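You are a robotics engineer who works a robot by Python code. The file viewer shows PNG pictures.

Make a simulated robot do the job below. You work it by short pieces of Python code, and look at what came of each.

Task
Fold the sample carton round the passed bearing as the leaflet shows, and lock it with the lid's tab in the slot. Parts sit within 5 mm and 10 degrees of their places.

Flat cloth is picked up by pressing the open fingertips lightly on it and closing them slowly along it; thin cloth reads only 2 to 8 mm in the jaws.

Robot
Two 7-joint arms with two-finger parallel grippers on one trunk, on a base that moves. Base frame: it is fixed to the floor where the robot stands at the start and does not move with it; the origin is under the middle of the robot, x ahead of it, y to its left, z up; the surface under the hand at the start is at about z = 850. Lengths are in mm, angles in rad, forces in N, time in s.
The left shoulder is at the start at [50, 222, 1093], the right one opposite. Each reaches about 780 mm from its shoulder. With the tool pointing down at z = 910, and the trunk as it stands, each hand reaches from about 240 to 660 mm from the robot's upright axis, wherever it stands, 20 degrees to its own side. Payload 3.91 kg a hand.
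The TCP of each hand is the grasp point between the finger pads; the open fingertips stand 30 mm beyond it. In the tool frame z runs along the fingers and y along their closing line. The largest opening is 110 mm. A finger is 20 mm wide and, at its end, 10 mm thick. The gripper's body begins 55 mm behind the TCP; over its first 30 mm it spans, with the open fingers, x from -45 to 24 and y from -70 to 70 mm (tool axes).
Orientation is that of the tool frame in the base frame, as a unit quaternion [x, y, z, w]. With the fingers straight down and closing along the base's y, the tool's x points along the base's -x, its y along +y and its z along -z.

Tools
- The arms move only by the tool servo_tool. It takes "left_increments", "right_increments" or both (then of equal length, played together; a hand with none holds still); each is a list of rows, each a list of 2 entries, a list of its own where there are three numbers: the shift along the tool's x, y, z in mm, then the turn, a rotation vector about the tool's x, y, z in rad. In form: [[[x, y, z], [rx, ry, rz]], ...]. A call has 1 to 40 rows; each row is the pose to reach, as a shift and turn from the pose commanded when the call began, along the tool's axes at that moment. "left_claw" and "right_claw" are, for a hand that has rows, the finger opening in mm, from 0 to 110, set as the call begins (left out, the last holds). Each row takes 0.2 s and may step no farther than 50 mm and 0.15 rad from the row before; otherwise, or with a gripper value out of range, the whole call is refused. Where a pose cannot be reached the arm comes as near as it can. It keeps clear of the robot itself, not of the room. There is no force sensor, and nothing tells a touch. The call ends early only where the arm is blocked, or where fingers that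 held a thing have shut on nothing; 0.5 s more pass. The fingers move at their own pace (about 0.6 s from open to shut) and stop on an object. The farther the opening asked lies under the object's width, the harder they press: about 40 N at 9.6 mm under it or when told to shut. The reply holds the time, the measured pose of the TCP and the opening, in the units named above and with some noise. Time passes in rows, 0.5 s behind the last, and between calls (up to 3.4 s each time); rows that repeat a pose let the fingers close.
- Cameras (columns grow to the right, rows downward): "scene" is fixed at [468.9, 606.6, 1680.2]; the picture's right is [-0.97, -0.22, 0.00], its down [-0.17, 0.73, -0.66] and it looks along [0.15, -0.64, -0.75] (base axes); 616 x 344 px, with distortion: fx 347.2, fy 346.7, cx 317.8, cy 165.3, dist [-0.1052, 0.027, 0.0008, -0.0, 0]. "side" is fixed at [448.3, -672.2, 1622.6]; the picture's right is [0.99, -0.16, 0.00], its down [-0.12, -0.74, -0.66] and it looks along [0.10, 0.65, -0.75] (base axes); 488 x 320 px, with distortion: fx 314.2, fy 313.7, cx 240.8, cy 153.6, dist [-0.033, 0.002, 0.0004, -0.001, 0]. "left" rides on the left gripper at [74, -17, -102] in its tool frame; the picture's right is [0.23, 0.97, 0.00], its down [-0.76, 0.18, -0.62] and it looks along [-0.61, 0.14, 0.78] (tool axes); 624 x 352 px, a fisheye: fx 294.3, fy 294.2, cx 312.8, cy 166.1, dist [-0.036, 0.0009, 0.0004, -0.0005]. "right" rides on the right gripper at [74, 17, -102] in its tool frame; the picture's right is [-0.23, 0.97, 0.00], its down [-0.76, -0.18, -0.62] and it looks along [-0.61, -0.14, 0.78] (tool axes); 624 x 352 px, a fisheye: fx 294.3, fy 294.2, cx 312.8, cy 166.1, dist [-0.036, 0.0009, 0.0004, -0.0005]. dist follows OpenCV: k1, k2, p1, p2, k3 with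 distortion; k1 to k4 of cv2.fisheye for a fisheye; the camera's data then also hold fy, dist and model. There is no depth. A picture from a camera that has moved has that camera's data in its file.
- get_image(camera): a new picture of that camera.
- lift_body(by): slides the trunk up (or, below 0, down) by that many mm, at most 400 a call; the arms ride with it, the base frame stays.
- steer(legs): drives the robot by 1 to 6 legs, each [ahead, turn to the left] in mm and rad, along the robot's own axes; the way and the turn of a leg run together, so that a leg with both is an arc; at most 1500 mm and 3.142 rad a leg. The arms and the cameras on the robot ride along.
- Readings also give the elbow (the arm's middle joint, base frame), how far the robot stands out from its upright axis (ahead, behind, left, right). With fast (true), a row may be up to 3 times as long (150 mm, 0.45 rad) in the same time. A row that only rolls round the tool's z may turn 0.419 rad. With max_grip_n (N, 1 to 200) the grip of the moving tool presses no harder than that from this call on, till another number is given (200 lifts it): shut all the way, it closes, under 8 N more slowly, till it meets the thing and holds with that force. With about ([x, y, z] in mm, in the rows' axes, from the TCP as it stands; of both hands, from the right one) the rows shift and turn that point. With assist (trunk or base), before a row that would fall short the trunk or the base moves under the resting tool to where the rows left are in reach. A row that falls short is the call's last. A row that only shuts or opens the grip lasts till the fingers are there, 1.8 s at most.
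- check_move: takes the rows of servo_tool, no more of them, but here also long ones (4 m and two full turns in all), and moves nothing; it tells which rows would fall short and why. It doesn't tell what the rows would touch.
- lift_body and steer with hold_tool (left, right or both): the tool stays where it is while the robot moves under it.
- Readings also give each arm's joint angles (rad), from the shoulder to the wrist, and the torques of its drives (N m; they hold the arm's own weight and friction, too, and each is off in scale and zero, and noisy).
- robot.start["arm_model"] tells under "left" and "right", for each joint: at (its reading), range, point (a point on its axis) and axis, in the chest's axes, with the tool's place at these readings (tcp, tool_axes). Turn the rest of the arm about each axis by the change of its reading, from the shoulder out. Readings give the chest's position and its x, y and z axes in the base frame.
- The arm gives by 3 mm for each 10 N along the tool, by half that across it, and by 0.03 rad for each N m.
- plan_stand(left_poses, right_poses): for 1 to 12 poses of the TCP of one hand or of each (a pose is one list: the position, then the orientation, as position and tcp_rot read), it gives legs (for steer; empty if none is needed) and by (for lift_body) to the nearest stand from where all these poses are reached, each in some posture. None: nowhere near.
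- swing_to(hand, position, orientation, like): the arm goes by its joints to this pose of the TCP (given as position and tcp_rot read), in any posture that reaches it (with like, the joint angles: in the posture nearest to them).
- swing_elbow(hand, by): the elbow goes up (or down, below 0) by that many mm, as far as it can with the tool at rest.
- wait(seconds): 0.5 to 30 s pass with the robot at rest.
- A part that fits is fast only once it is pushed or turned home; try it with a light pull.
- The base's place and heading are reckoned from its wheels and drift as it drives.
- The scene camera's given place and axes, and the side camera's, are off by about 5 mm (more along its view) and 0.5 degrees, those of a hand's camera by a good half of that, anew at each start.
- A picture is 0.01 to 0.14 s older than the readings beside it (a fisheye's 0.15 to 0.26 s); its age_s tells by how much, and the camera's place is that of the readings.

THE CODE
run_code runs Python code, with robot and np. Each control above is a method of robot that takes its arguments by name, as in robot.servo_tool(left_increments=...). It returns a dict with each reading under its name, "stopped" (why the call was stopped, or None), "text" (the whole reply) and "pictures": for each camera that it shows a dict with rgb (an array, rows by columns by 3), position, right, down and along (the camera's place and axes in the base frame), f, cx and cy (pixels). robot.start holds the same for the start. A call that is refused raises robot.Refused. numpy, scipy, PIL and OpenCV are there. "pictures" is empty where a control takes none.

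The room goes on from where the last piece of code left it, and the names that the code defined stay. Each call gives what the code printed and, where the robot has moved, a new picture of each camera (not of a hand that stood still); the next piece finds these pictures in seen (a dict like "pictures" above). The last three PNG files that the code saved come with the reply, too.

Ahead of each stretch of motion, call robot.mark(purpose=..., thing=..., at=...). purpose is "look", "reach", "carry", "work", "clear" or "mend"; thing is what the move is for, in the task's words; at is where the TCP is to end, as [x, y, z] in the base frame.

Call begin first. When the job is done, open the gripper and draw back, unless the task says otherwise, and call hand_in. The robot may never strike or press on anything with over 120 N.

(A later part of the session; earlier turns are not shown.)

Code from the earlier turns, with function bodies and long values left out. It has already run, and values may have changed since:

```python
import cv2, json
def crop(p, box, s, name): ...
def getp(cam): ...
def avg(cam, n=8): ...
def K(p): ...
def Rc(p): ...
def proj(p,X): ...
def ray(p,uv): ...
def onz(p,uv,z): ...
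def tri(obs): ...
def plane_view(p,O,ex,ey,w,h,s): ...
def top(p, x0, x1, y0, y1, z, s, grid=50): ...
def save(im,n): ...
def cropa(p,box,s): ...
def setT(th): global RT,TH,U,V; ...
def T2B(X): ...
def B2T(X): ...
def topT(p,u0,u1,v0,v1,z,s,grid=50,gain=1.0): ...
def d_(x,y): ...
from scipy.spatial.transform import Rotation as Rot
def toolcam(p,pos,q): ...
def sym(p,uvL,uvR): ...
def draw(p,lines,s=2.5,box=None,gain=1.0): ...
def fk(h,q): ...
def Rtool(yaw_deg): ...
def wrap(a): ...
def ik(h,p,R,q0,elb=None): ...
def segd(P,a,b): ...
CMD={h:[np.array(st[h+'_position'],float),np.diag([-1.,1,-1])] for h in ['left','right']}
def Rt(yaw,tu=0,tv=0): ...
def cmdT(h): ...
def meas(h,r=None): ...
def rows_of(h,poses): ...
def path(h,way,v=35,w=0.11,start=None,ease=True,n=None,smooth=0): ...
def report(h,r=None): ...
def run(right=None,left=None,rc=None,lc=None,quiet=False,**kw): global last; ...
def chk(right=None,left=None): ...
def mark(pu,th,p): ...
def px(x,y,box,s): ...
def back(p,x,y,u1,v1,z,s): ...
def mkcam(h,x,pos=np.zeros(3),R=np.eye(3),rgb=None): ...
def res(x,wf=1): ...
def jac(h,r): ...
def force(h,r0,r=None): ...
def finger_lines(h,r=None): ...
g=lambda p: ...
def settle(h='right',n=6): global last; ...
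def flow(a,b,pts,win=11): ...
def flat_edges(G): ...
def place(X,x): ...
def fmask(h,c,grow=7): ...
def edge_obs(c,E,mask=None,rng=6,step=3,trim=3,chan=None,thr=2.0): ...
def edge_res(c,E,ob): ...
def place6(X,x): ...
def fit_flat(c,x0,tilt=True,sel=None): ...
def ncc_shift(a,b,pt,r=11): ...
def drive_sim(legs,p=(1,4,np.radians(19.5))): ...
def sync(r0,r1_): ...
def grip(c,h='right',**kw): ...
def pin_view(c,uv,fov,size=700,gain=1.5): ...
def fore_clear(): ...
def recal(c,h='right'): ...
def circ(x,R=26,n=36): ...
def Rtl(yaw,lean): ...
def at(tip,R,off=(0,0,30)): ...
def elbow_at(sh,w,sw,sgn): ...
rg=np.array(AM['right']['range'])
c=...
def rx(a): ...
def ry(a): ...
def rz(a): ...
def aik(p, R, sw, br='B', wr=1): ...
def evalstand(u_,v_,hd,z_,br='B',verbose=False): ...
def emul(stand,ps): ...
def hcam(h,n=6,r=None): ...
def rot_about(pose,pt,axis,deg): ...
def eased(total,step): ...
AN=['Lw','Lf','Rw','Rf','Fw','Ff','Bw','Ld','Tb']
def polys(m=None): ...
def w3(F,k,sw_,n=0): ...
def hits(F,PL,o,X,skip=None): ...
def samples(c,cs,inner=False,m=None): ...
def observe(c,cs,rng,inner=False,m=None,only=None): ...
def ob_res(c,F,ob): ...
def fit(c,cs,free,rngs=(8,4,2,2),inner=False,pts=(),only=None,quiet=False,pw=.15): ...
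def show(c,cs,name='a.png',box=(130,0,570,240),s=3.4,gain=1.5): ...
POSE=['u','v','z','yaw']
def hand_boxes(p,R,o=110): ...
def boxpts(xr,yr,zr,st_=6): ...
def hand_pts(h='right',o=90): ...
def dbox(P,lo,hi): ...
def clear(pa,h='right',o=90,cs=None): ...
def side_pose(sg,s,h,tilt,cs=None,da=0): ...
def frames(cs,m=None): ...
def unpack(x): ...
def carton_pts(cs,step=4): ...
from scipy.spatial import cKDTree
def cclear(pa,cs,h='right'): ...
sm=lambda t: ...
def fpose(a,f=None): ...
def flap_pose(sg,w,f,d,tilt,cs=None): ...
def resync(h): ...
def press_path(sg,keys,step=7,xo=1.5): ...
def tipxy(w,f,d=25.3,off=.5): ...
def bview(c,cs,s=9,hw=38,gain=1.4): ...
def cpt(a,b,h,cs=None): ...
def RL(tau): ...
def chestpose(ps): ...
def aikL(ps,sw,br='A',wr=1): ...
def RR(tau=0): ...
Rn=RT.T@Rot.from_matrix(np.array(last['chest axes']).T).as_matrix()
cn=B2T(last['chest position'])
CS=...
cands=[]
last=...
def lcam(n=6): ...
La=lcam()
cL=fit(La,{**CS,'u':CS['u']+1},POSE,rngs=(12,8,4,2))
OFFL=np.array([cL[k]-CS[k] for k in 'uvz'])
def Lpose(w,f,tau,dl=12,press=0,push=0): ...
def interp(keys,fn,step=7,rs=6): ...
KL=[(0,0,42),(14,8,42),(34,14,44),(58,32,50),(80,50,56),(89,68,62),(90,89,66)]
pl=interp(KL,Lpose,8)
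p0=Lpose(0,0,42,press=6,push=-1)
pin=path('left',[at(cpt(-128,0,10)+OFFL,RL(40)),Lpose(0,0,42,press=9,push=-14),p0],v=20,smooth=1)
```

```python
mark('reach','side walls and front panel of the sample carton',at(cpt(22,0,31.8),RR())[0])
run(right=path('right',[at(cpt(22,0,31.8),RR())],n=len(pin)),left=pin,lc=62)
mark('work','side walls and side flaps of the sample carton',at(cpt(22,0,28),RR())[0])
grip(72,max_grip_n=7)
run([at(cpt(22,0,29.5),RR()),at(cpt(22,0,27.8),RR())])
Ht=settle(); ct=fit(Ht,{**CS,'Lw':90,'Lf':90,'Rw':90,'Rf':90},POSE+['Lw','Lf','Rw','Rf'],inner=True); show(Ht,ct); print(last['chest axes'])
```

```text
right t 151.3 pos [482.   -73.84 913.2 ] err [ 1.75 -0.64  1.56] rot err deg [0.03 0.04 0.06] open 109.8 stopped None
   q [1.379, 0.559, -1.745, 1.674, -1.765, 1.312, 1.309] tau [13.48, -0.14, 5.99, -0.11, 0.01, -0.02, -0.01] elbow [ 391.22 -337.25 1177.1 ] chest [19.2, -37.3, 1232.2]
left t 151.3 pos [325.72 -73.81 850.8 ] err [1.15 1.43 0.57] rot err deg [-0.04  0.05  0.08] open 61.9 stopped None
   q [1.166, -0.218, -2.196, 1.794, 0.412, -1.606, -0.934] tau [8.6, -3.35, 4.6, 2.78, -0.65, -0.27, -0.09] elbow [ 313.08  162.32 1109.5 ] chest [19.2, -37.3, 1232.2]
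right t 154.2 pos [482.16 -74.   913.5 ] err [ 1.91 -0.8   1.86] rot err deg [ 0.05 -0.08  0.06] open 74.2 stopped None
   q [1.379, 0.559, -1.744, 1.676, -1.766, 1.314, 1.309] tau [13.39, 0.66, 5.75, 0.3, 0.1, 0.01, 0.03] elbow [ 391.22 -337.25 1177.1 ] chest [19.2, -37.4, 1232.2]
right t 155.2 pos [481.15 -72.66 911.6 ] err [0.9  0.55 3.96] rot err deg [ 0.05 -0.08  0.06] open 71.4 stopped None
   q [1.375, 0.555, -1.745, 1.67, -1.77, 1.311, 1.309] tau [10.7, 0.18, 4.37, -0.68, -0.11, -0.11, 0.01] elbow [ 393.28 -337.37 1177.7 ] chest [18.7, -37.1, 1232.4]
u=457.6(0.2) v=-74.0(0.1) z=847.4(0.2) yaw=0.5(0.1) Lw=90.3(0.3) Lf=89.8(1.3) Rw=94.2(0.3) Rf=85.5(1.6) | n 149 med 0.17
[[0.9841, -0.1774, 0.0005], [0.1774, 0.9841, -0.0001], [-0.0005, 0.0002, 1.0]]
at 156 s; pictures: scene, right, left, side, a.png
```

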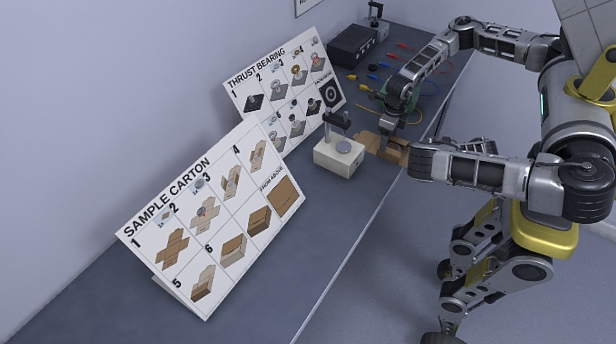

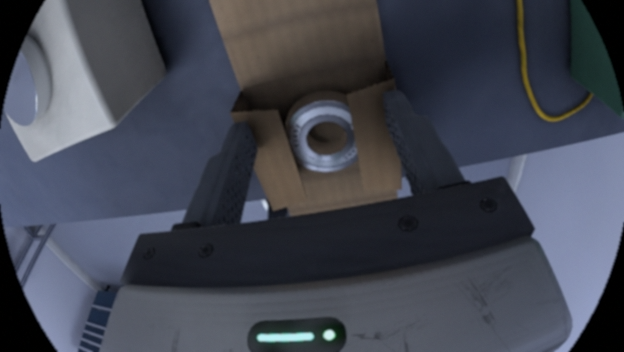

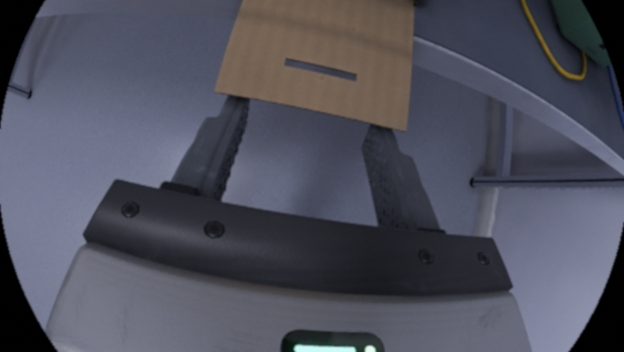

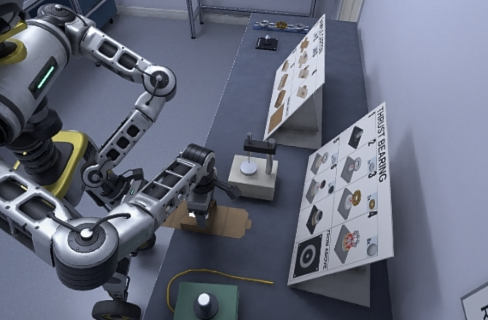

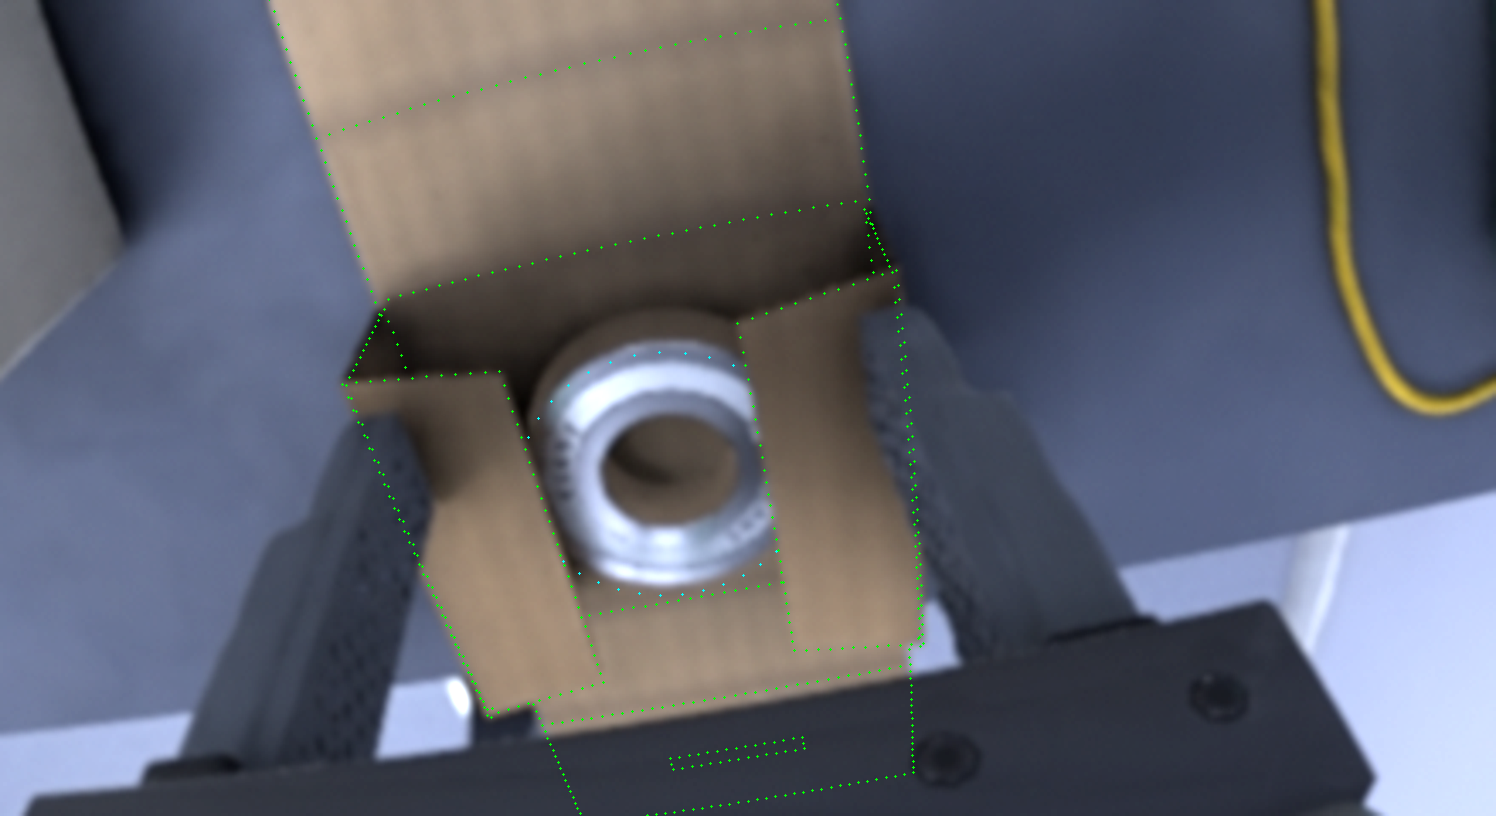

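```python
pl1=interp(KL[:5],Lpose,8)
mark('work','front wall and slot panel of the sample carton',pl[-1][0])
run(left=pl1); Hu=settle(); Lb=lcam(); report('right')
cu=fit(Hu,{**ct,'Fw':80,'Ff':50},POSE+['Fw','Ff'],inner=True,rngs=(10,6,3,2)); show(Hu,cu)
cL=fit(Lb,{**cu,**{k:CS[k]+o for k,o in zip('uvz',OFFL)}},['u','v','z','Fw','Ff'],inner=True,rngs=(10,6,3,2),pw=1); show(Lb,cL,'b.png');
```

```text
left t 159.1 pos [397.49 -74.27 913.1 ] err [-1.49  0.28  0.35] rot err deg [ 0.17  0.04 -0.24] open 61.9 stopped None
   q [1.278, -0.182, -2.122, 1.785, 0.284, -1.656, -1.019] tau [10.21, -2.9, 5.24, 1.39, -1.05, -0.42, -0.04] elbow [ 325.12  171.14 1137.3 ] chest [19.0, -36.6, 1230.7]
right t 159.6 pos [481.18 -72.43 911.5 ] err [0.93 0.77 3.86] rot err deg [ 0.05 -0.08  0.06] open 71.4 stopped None
   q [1.377, 0.557, -1.744, 1.672, -1.77, 1.312, 1.309] tau [11.17, 0.55, 4.51, -0.27, 0.02, -0.02, -0.01] elbow [ 392.74 -337.35 1176.8 ] chest [19.1, -36.6, 1230.8]
u=457.8(0.1) v=-74.1(0.1) z=847.5(0.2) yaw=0.5(0.1) Fw=458.9(0.7) Ff=50.5(1.2) | n 135 med 0.23
u=460.4(0.1) v=-73.2(0.1) z=850.7(0.2) Fw=451.7(0.8) Ff=23.0(2.1) | n 192 med 0.24
at 160 s; pictures: scene, left, side, a.png, b.png
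```

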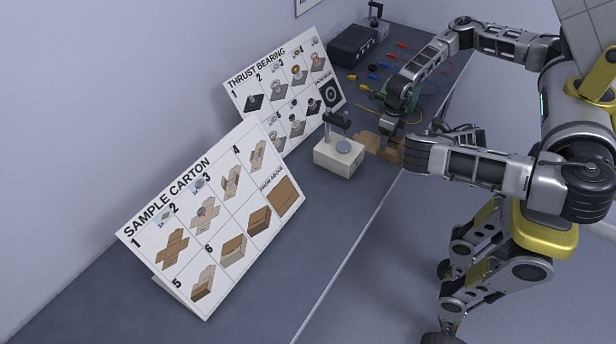

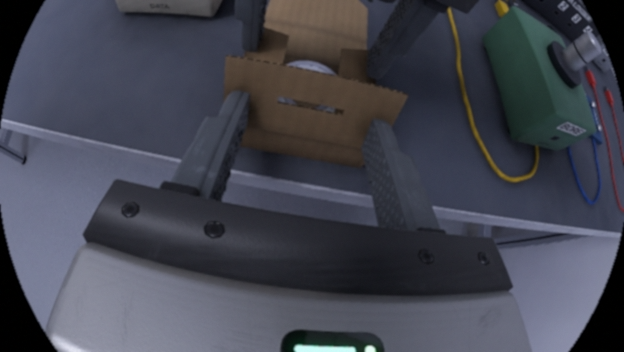

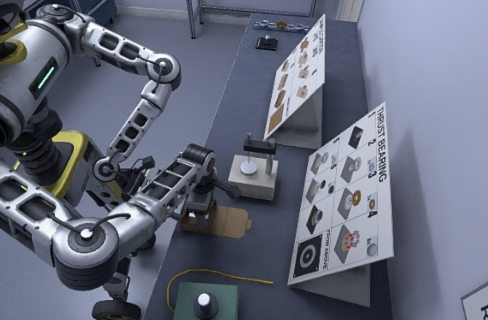

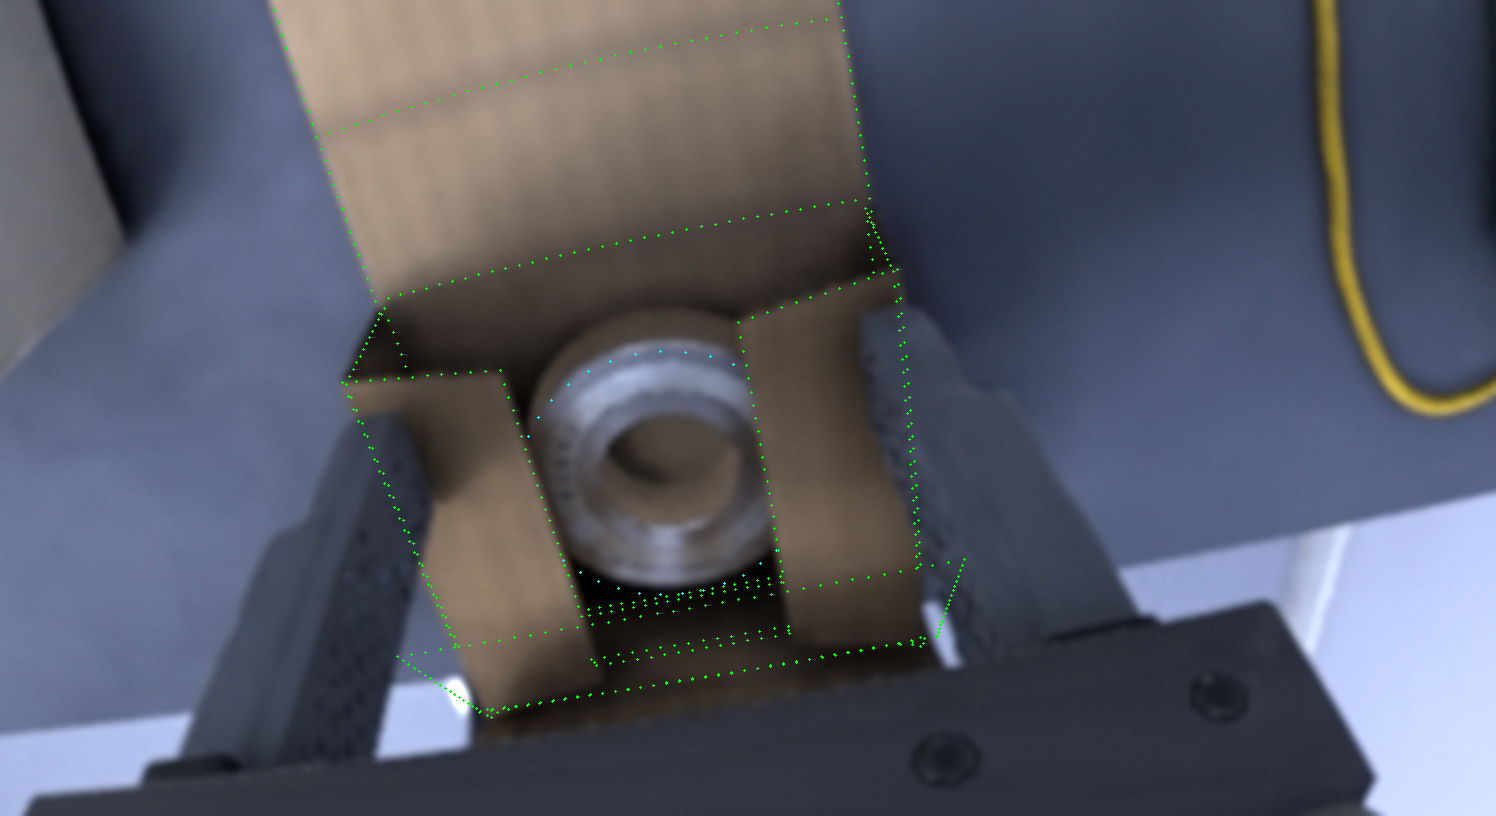

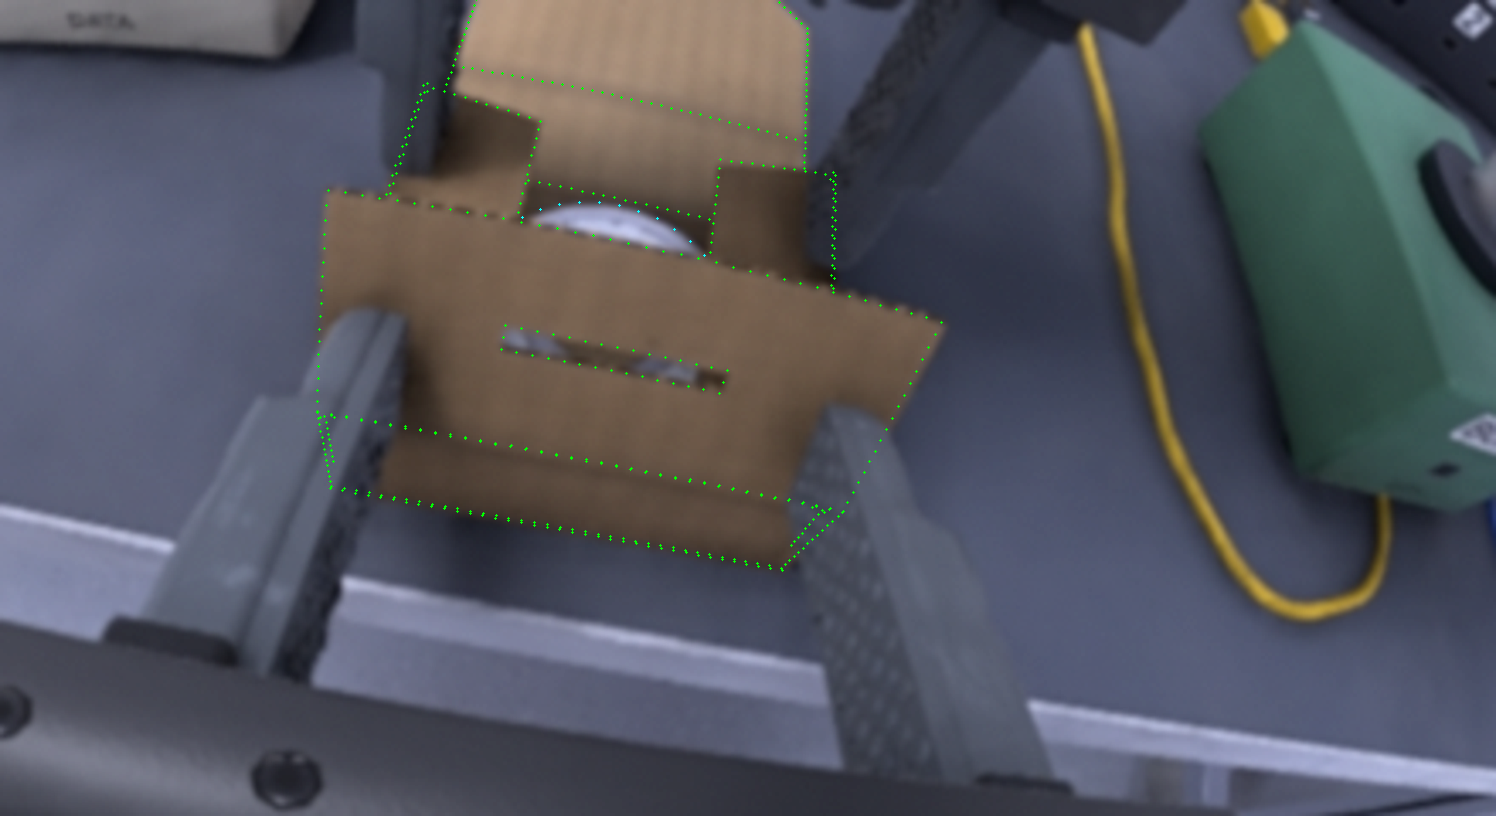

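```python
cL['Fw']-=360; OFFL=np.array([cL[k]-CS[k] for k in 'uvz']); print(OFFL)
def corners_on(h,cs,k):
    p,R=cmdT(h); o,B=frames(cs)[k]; print(h,'corners in',k,[((p+R@[x,0,30]-o)@B).round(1) for x in (10,-10)])
corners_on('left',cL,'Ff')
pl2=[Lpose(90.5,26,56,11)]+interp([(90.5,26,56,11),(90,36,56,11),(89.5,60,61,11),(90,82,66,11)],Lpose,5,3)
print(len(pl2),pl2[0][0]-cmdT('left')[0])
if chk(left=pl2):
    run(left=pl2); Hu=settle(); Lb=lcam()
    cu=fit(Hu,{**ct,'Fw':90,'Ff':82},POSE+['Fw','Ff'],inner=True,rngs=(10,6,3,2)); show(Hu,cu)
    cL=fit(Lb,{**cL,'Fw':90,'Ff':82},['u','v','z','Fw','Ff'],inner=True,rngs=(10,6,3,2),pw=1); show(Lb,cL,'b.png'); corners_on('left',cL,'Ff')
```

```text
[2.18 0.12 0.88]
left corners in Ff [array([23.9,  0.8, -2.5]), array([ 4.2,  0.8, -5.7])]
6 [4.34 0.83 4.36]
check: every row is in reach
left t 161.3 pos [408.59 -72.36 905.9 ] err [1.98 1.33 1.45] rot err deg [ 0.1  -0.23  0.06] open 61.9 stopped None
   q [1.178, -0.187, -2.178, 1.702, 0.049, -1.726, -1.016] tau [8.38, -3.29, 3.86, 1.74, -0.49, -0.27, -0.16] elbow [ 318.82  171.56 1109.3 ] chest [19.5, -37.3, 1232.5]
u=457.7(0.1) v=-74.1(0.1) z=847.5(0.2) yaw=0.5(0.1) Fw=94.1(0.3) Ff=75.4(0.4) | n 207 med 0.17
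u=459.5(0.1) v=-73.3(0.1) z=848.9(0.1) Fw=95.6(0.3) Ff=75.7(0.2) | n 229 med 0.14
left corners in Ff [array([ 18.9,  -0.1, -19.7]), array([ 8.1, -0.1, -2.8])]
at 162 s; pictures: scene, left, side, a.png, b.png
```

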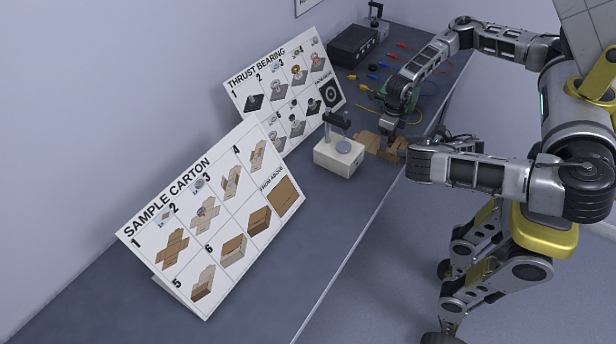

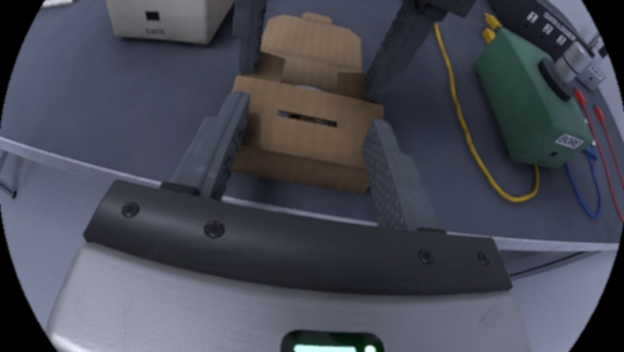

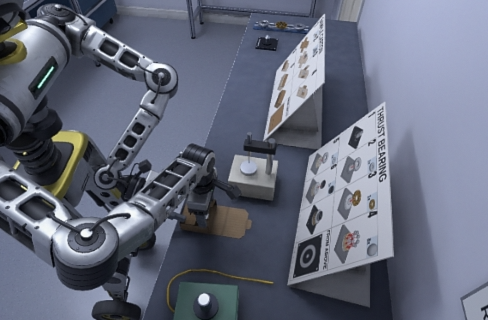

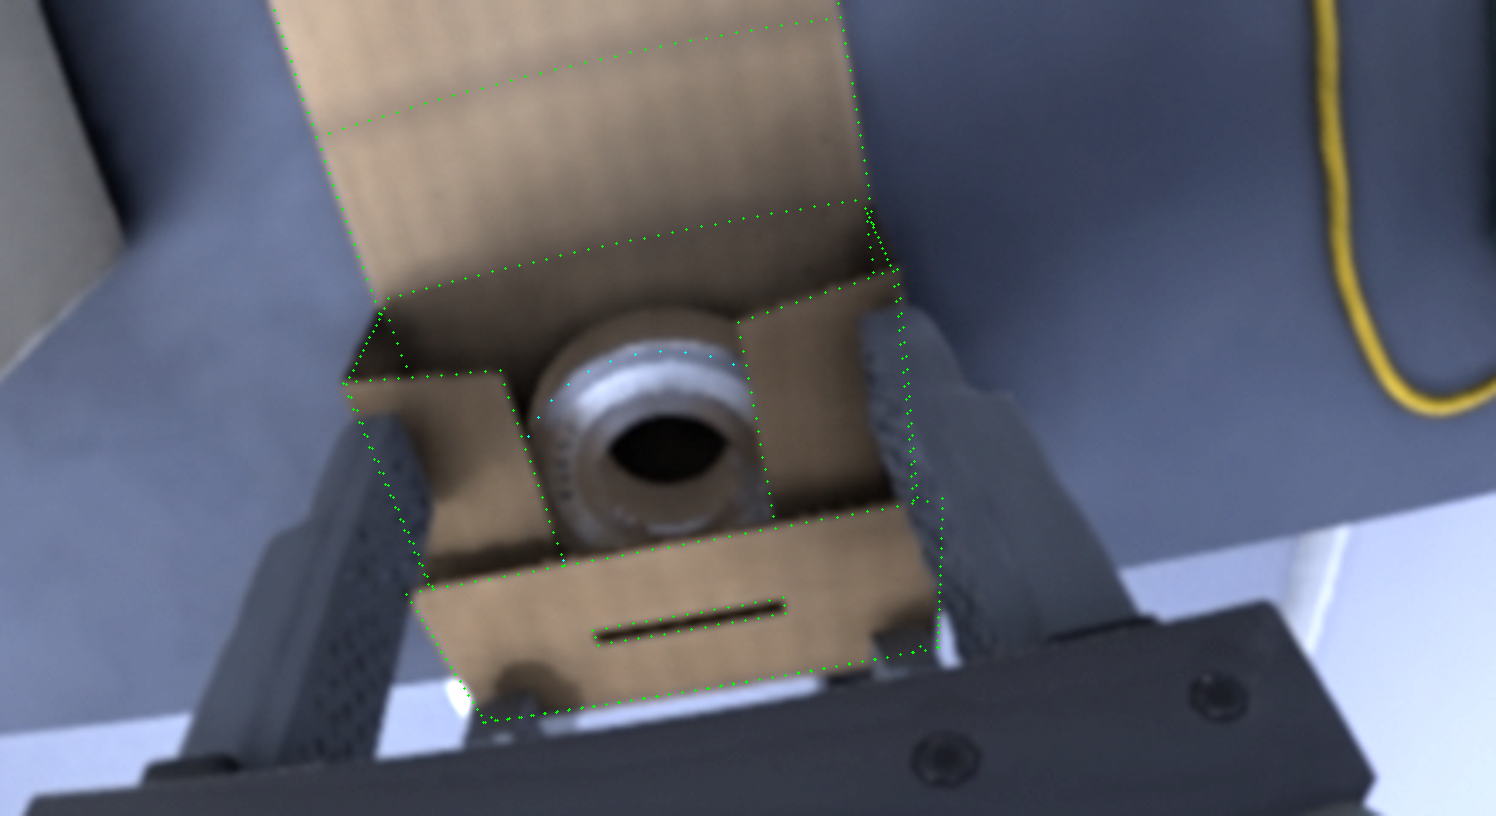

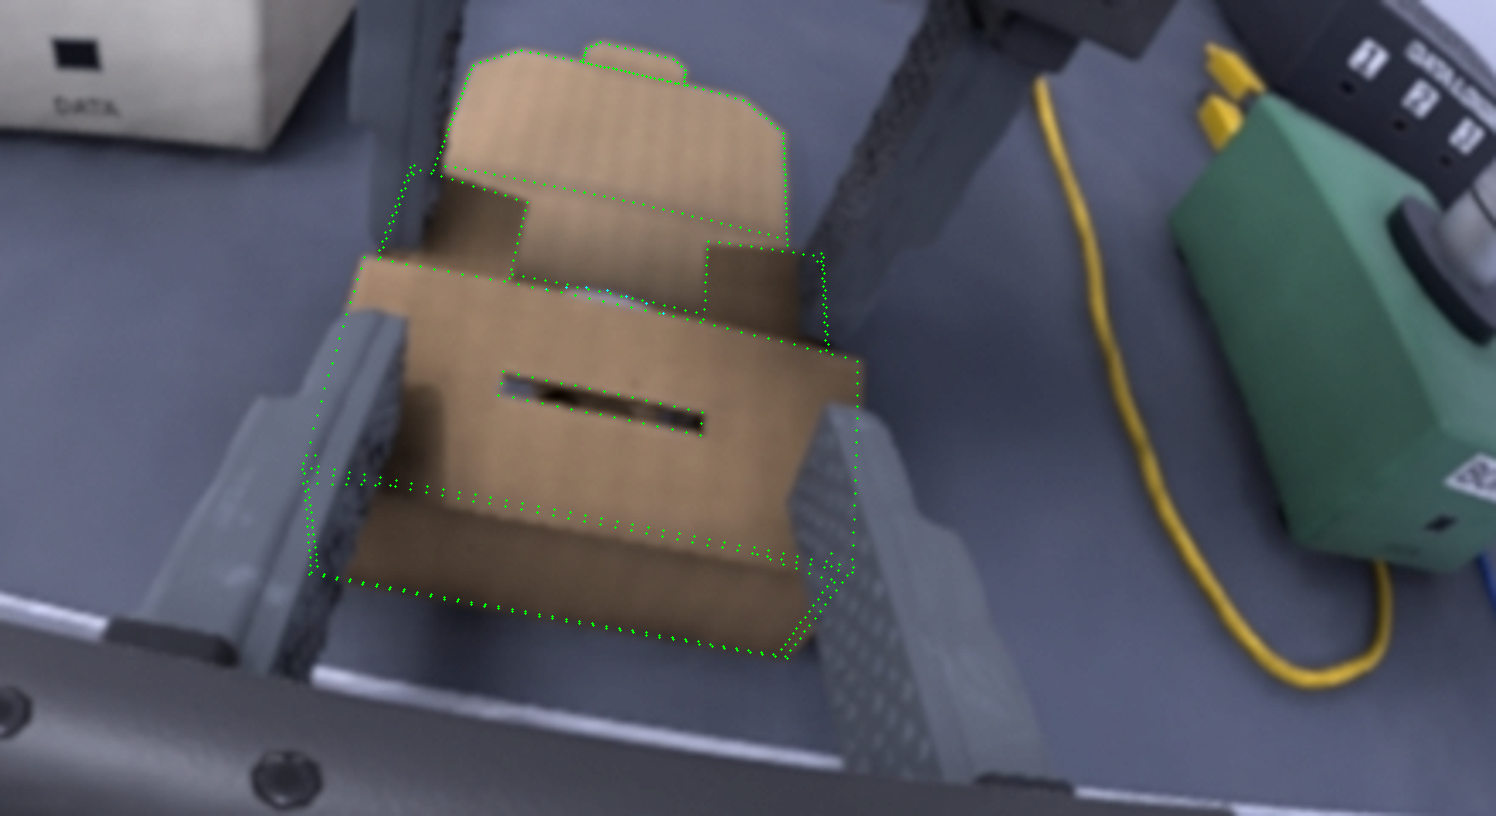

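```python
p,R=cmdT('left')
run(left=[(p+[-.5,0,-2],R),(p+[-1,0,-3.8],R)]); 
mark('clear','side flaps of the sample carton',at(cpt(30,0,45),RR())[0])
run(path('right',[at(cpt(22,0,34),RR()),at(cpt(30,0,46),RR())],v=7))
Hu=settle(); Lb=lcam(); report('left'); print(last['chest axes'])
CS=fit(Hu,{**cu,'z':849.8,'Fw':92,'Ff':87},POSE+AN[:6],inner=True,rngs=(8,5,3,2)); show(Hu,CS)
cL=fit(Lb,{**CS,**{k:cL[k] for k in 'uvz'}},['u','v','z']+AN[:6],inner=True,rngs=(8,5,3,2),pw=.5); show(Lb,cL,'b.png'); corners_on('left',cL,'Ff')
```

```text
left t 162.6 pos [404.2  -74.34 904.1 ] err [-1.41 -0.65  3.45] rot err deg [ 0.01 -0.83 -0.07] open 61.9 stopped None
   q [1.127, -0.162, -2.147, 1.696, -0.014, -1.731, -1.063] tau [6.5, -2.36, 3.01, 1.69, 0.26, 0.38, -0.1] elbow [ 308.46  175.96 1097.1 ] chest [19.3, -37.3, 1232.1]
right t 164.1 pos [488.41 -73.69 927.7 ] err [ 0.17 -0.57  1.86] rot err deg [ 0.05 -0.08  0.06] open 71.5 stopped None
   q [1.403, 0.559, -1.724, 1.662, -1.738, 1.34, 1.285] tau [13.67, 0.1, 6.14, -0.5, 0.14, 0.09, 0.04] elbow [ 395.68 -337.27 1184.8 ] chest [19.6, -37.5, 1232.0]
left t 164.6 pos [405.94 -74.47 904.3 ] err [ 0.33 -0.77  3.65] rot err deg [ 0.03 -0.93 -0.06] open 61.9 stopped None
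   q [1.127, -0.162, -2.147, 1.695, -0.016, -1.73, -1.063] tau [6.63, -2.63, 2.71, 2.11, 0.48, 0.33, -0.09] elbow [ 308.46  175.96 1097.1 ] chest [19.6, -37.4, 1232.0]
[[0.9841, -0.1774, 0.0005], [0.1774, 0.9841, -0.0001], [-0.0005, 0.0002, 1.0]]
u=458.0(0.2) v=-73.6(0.1) z=849.5(0.3) yaw=0.5(0.1) Lw=88.0(0.3) Lf=91.8(2.0) Rw=92.1(0.4) Rf=83.5(2.1) Fw=94.8(0.4) Ff=84.4(0.6) | n 220 med 0.14
u=458.4(0.1) v=-72.6(0.1) z=847.8(0.2) Lw=90.6(0.2) Lf=89.1(0.9) Rw=91.1(0.2) Rf=88.7(1.3) Fw=96.0(0.5) Ff=85.9(0.3) | n 264 med 0.15
left corners in Ff [array([ 15.1,   0.6, -20.2]), array([ 7.6,  0.6, -1.6])]
at 165 s; pictures: scene, right, side, a.png, b.png
```

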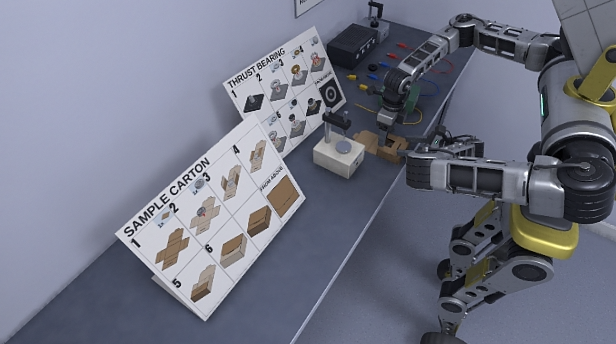

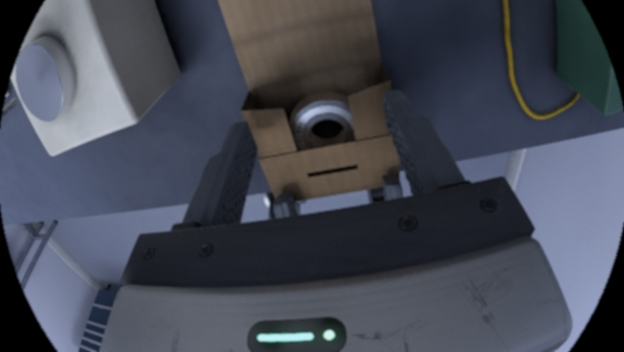

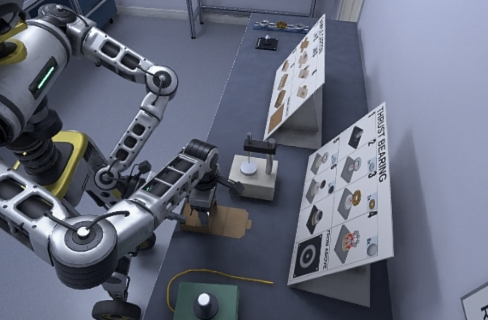

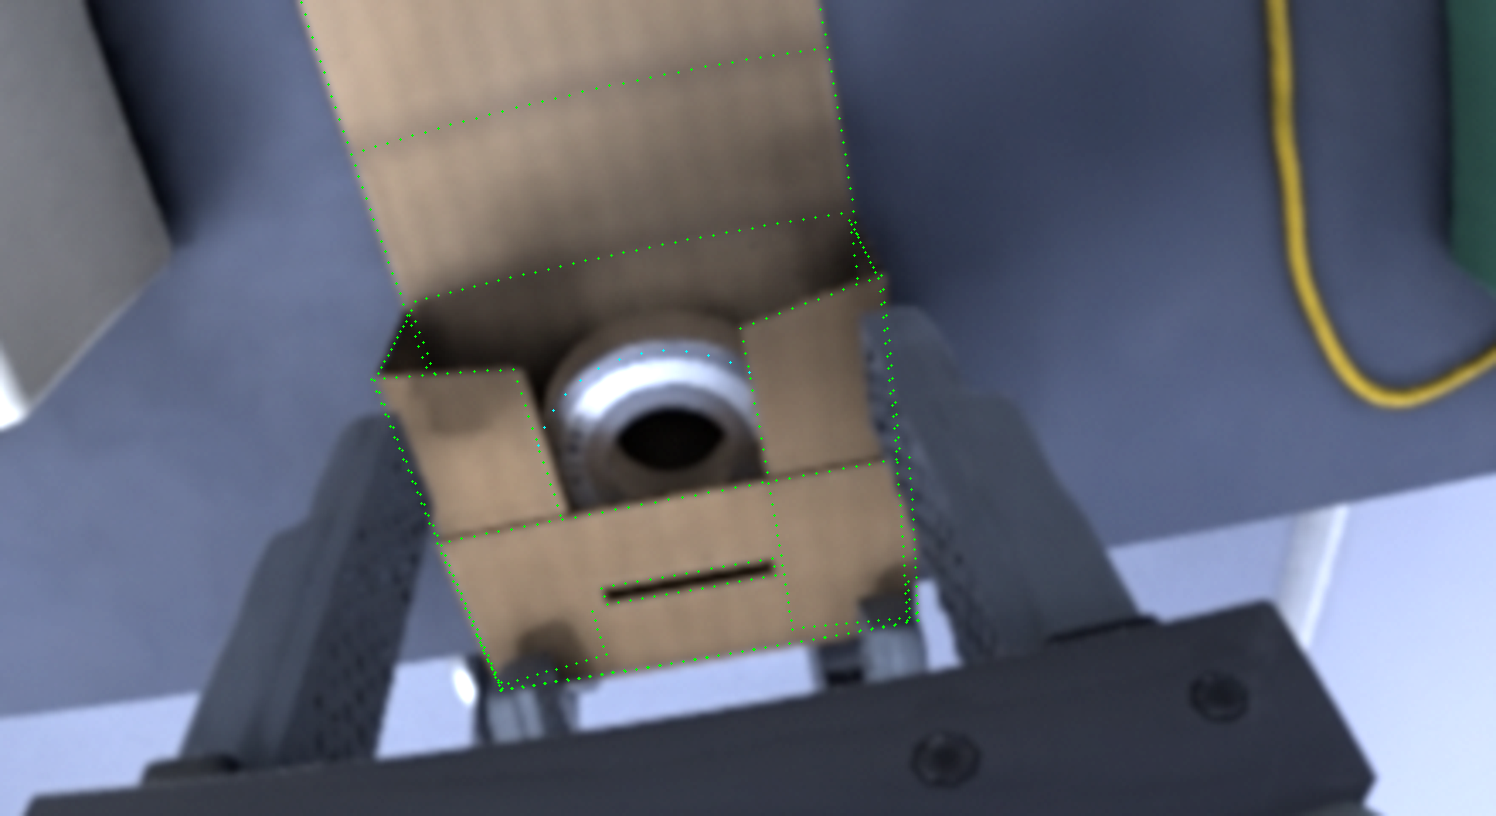

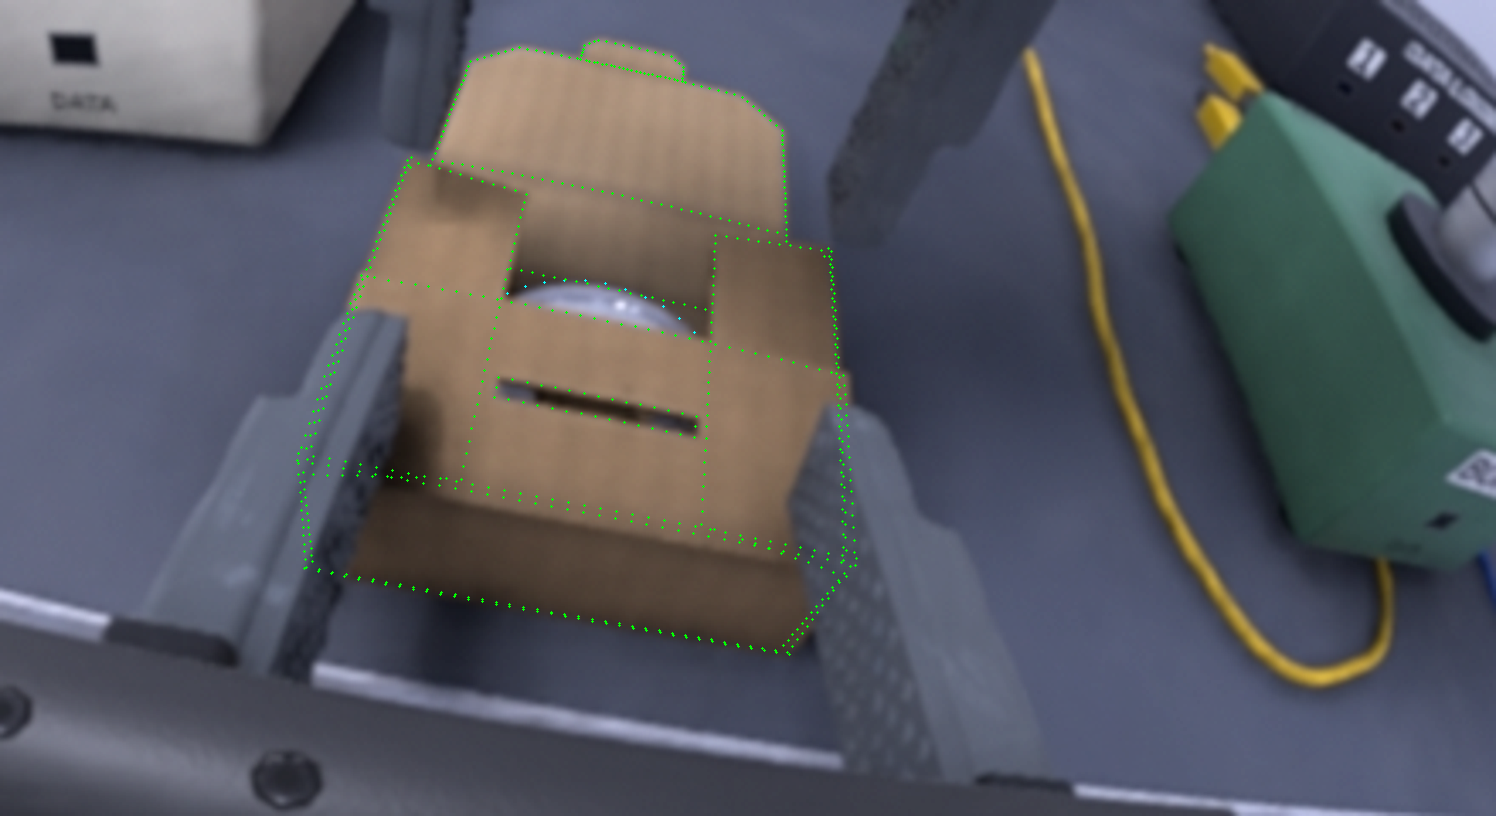

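```python
import inspect
cr=hcam('right'); cl=lcam()
save(np.clip(cr['rgb']*1.3,0,255).astype(np.uint8).repeat(2,0).repeat(2,1),'a.png')
save(np.clip(cl['rgb']*1.3,0,255).astype(np.uint8).repeat(2,0).repeat(2,1),'b.png')
s=avg('side'); s2=avg('scene')
A=cv2.resize(np.clip(s['rgb'],0,255).astype(np.uint8),None,fx=2.5,fy=2.5,interpolation=cv2.INTER_CUBIC)
save(A,'c.png')
print(cmdT('right'),cmdT('left'))
```

```text
(array([488.25, -73.13, 925.84]), array([[ 1.  ,  0.01, -0.  ],
       [ 0.01, -1.  ,  0.  ],
       [-0.  , -0.  , -1.  ]])) (array([405.61, -73.69, 900.65]), array([[ 0.41,  0.01,  0.91],
       [ 0.  , -1.  ,  0.01],
       [ 0.91,  0.  , -0.41]]))
at 165 s; pictures: a.png, b.png, c.png
```

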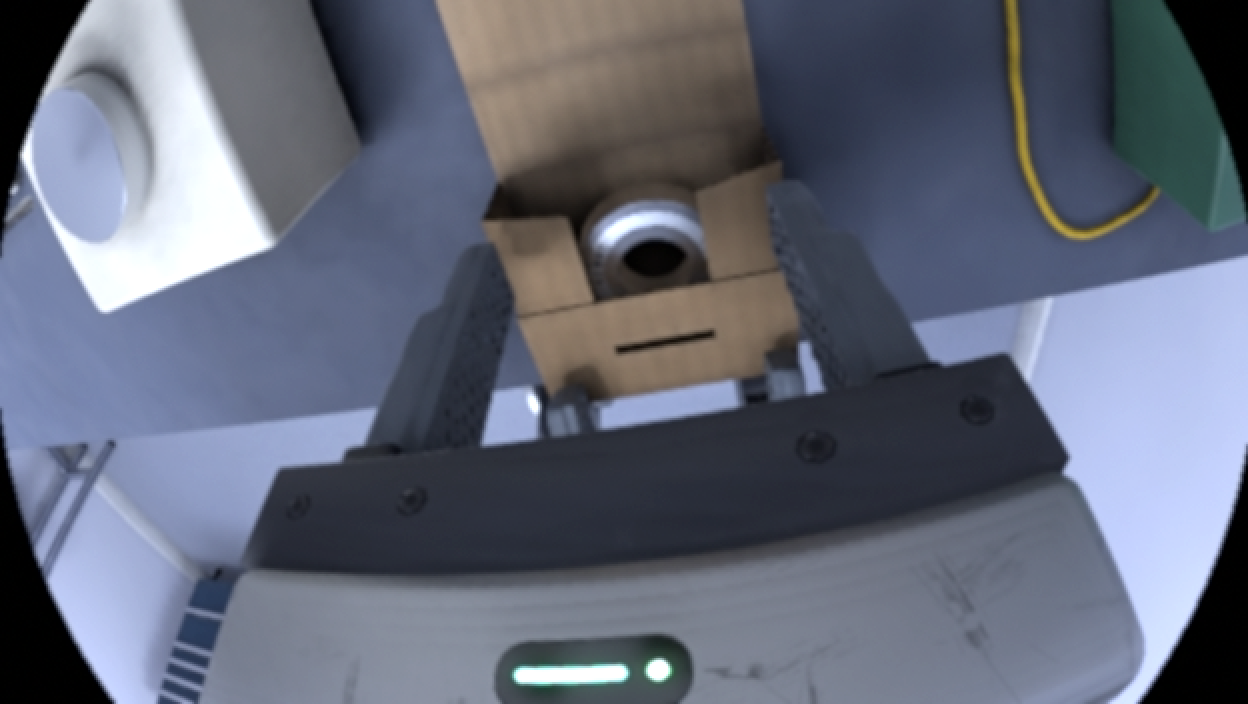

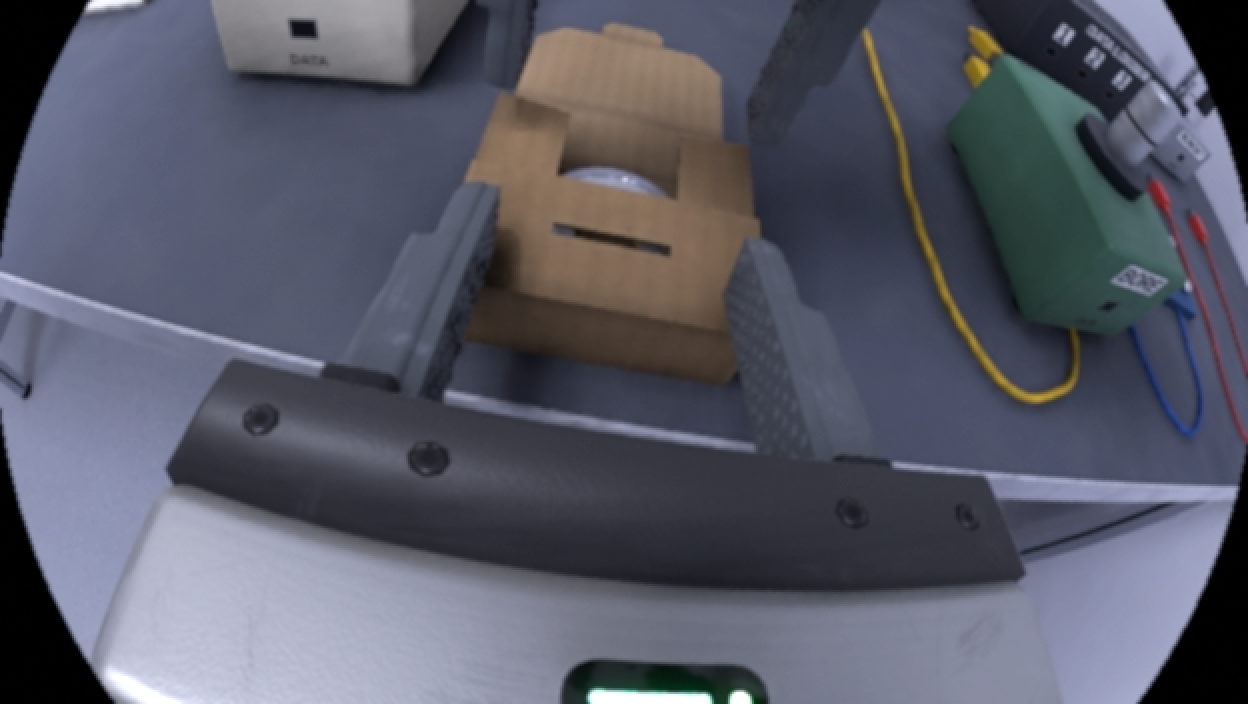

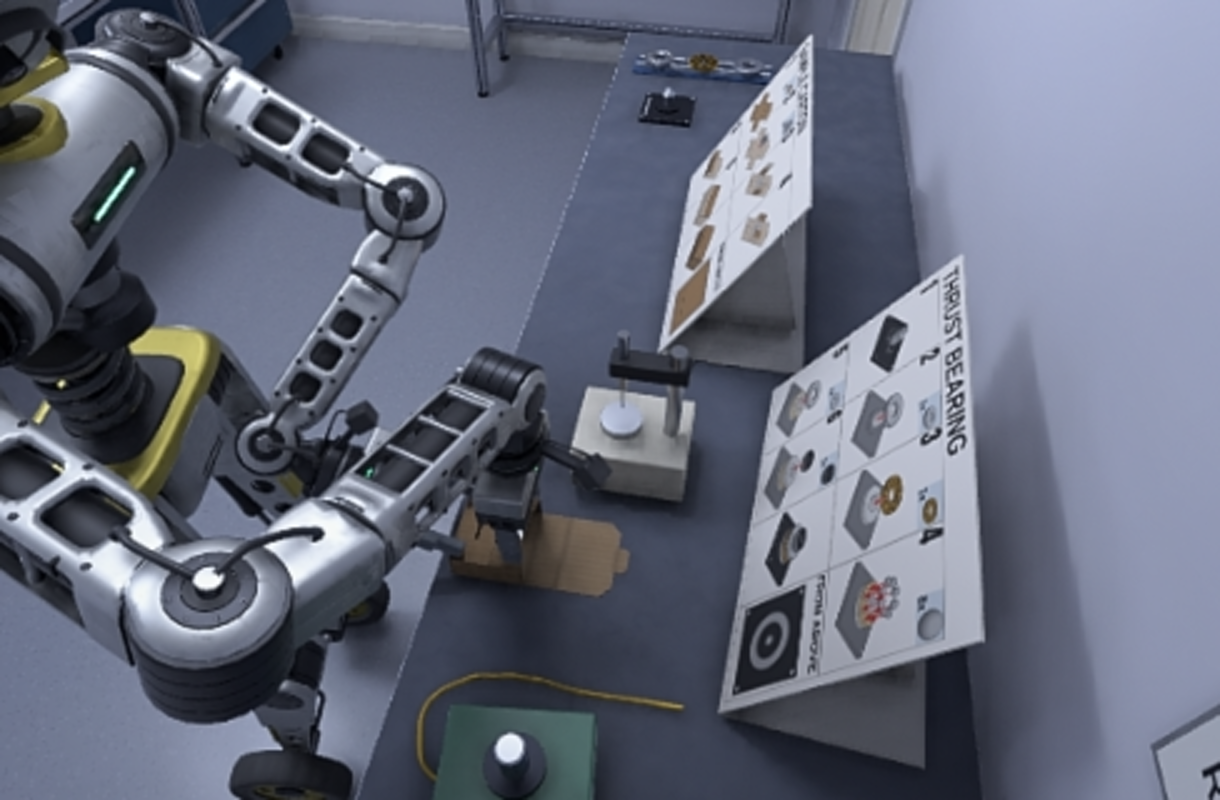

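```python
P1=at(cpt(142.4,0,14),RR())
pa=path('right',[at(cpt(60,0,46),RR()),at(cpt(125,0,26),RR()),P1],v=26,smooth=1)
clear(pa,o=71); cclear(pa,CS)
G=at(cpt(142.4,0,-1.4),RR())
ax=rz(np.radians(CS['yaw']))@[0,1,0]
rot=[rot_about(G,cpt(131.4,0,0),ax,-d) for d in eased(50,7)]
print(rot[-1],RR(-50))
chk(right=pa+[G]+rot); clear(rot,o=30); cclear(rot,CS)
bl,fl=hand_pts('left',62); pl,Rl=cmdT('left'); Lp=np.vstack([pl+bl@Rl.T,pl+fl@Rl.T])
br,fr=hand_pts('right',30)
for d in (40,45,50,55,60):
    p,R=rot_about(G,cpt(131.4,0,0),ax,-d)
    print(d,'to left',cKDTree(Lp).query(p+br@R.T)[0].min().round(1),end=' '); cclear([(p,R)],CS)
report('right'); report('left')
```

```text
body {'table': 97, 'white': 45, 'gauge': 66, 'green': 128, 'spindle': 157, 'TB': 90} fingers {'table': 12.3}
body to carton 93.0
(array([574.55, -72.67, 876.27]), array([[ 0.64,  0.01,  0.77],
       [ 0.  , -1.  ,  0.01],
       [ 0.77, -0.  , -0.64]])) [[ 0.64  0.01  0.77]
 [ 0.   -1.    0.01]
 [ 0.77 -0.   -0.64]]
check: every row is in reach
body {'table': 27, 'white': 36, 'gauge': 66, 'green': 126, 'spindle': 157, 'TB': 92} fingers {'table': -3.0}
body to carton 4.8
40 to left 52.1 body to carton 20.1
45 to left 42.1 body to carton 12.9
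50 to left 33.8 body to carton 4.8
55 to left 23.4 body to carton 1.0
60 to left 4.3 body to carton 1.0
right t 164.6 pos [488.47 -73.56 927.8 ] err [ 0.23 -0.44  1.96] rot err deg [ 0.05 -0.08  0.06] open 71.5 stopped None
   q [1.403, 0.559, -1.724, 1.662, -1.738, 1.34, 1.285] tau [13.3, -0.1, 5.94, -0.09, 0.02, -0.01, 0.0] elbow [ 393.67 -338.19 1185.8 ] chest [19.6, -37.4, 1232.0]
left t 164.6 pos [405.94 -74.47 904.3 ] err [ 0.33 -0.77  3.65] rot err deg [ 0.03 -0.93 -0.06] open 61.9 stopped None
   q [1.127, -0.162, -2.147, 1.695, -0.016, -1.73, -1.063] tau [6.63, -2.63, 2.71, 2.11, 0.48, 0.33, -0.09] elbow [ 308.46  175.96 1097.1 ] chest [19.6, -37.4, 1232.0]
at 165 s; pictures: scene, side
```

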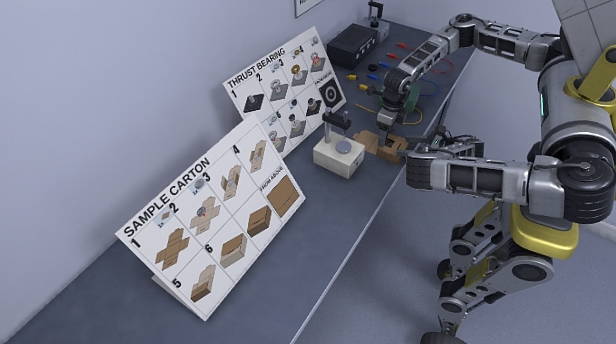

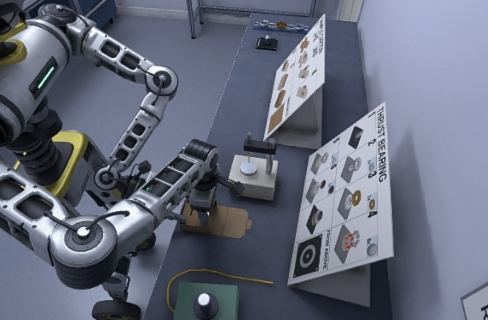

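```python
P1=at(cpt(142.4,0,9),RR(-1))
pa=path('right',[at(cpt(60,0,46),RR()),at(cpt(125,0,24),RR(-1)),P1],v=26,smooth=1)
mark('reach',"the lid's tab",at(cpt(142.4,0,-1.4),RR(-1))[0])
run(right=pa,rc=42)
c=settle()
CS1=fit(c,CS,POSE)
show(c,CS1,'a.png',box=(180,20,480,220),s=4.5)
save(np.clip(cropa(c,(180,20,480,220),4.5)*1.5,0,255).astype(np.uint8),'b.png')
```

```text
right t 166.5 pos [599.8  -73.39 888.8 ] err [-0.06 -0.93  0.35] rot err deg [-0.05  0.09  0.22] open 44.3 stopped None
   q [1.33, 0.326, -1.684, 1.004, -1.676, 1.274, 0.859] tau [15.38, -0.07, 5.32, -0.57, 0.11, 0.07, -0.05] elbow [ 403.82 -271.9  1158.5 ] chest [19.6, -37.5, 1232.0]
Traceback (most recent call last):
  File "code82", line 5, in <module>
    c=settle()
  File "code18", line 5, in settle
    return hcam(h,n)
  File "code42", line 5, in hcam
    c=mkcam(h,CAL[h],CMD[h][0]+30*(CMD[h][1]-Rm)[:,2],Rm,p['rgb']); c['raw']=p; c['r']=r; c['cmd']=cmdT(h)
  File "code12", line 14, in mkcam
    c=dict(A[h]); c['position']=pos+R@(PC0[h]+x[:3]); c['right'],c['down'],c['along']=M
           ~^^^
IndexError: only integers, slices (`:`), ellipsis (`...`), numpy.newaxis (`None`) and integer or boolean arrays are valid indices
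at 167 s; pictures: scene, right, side
```

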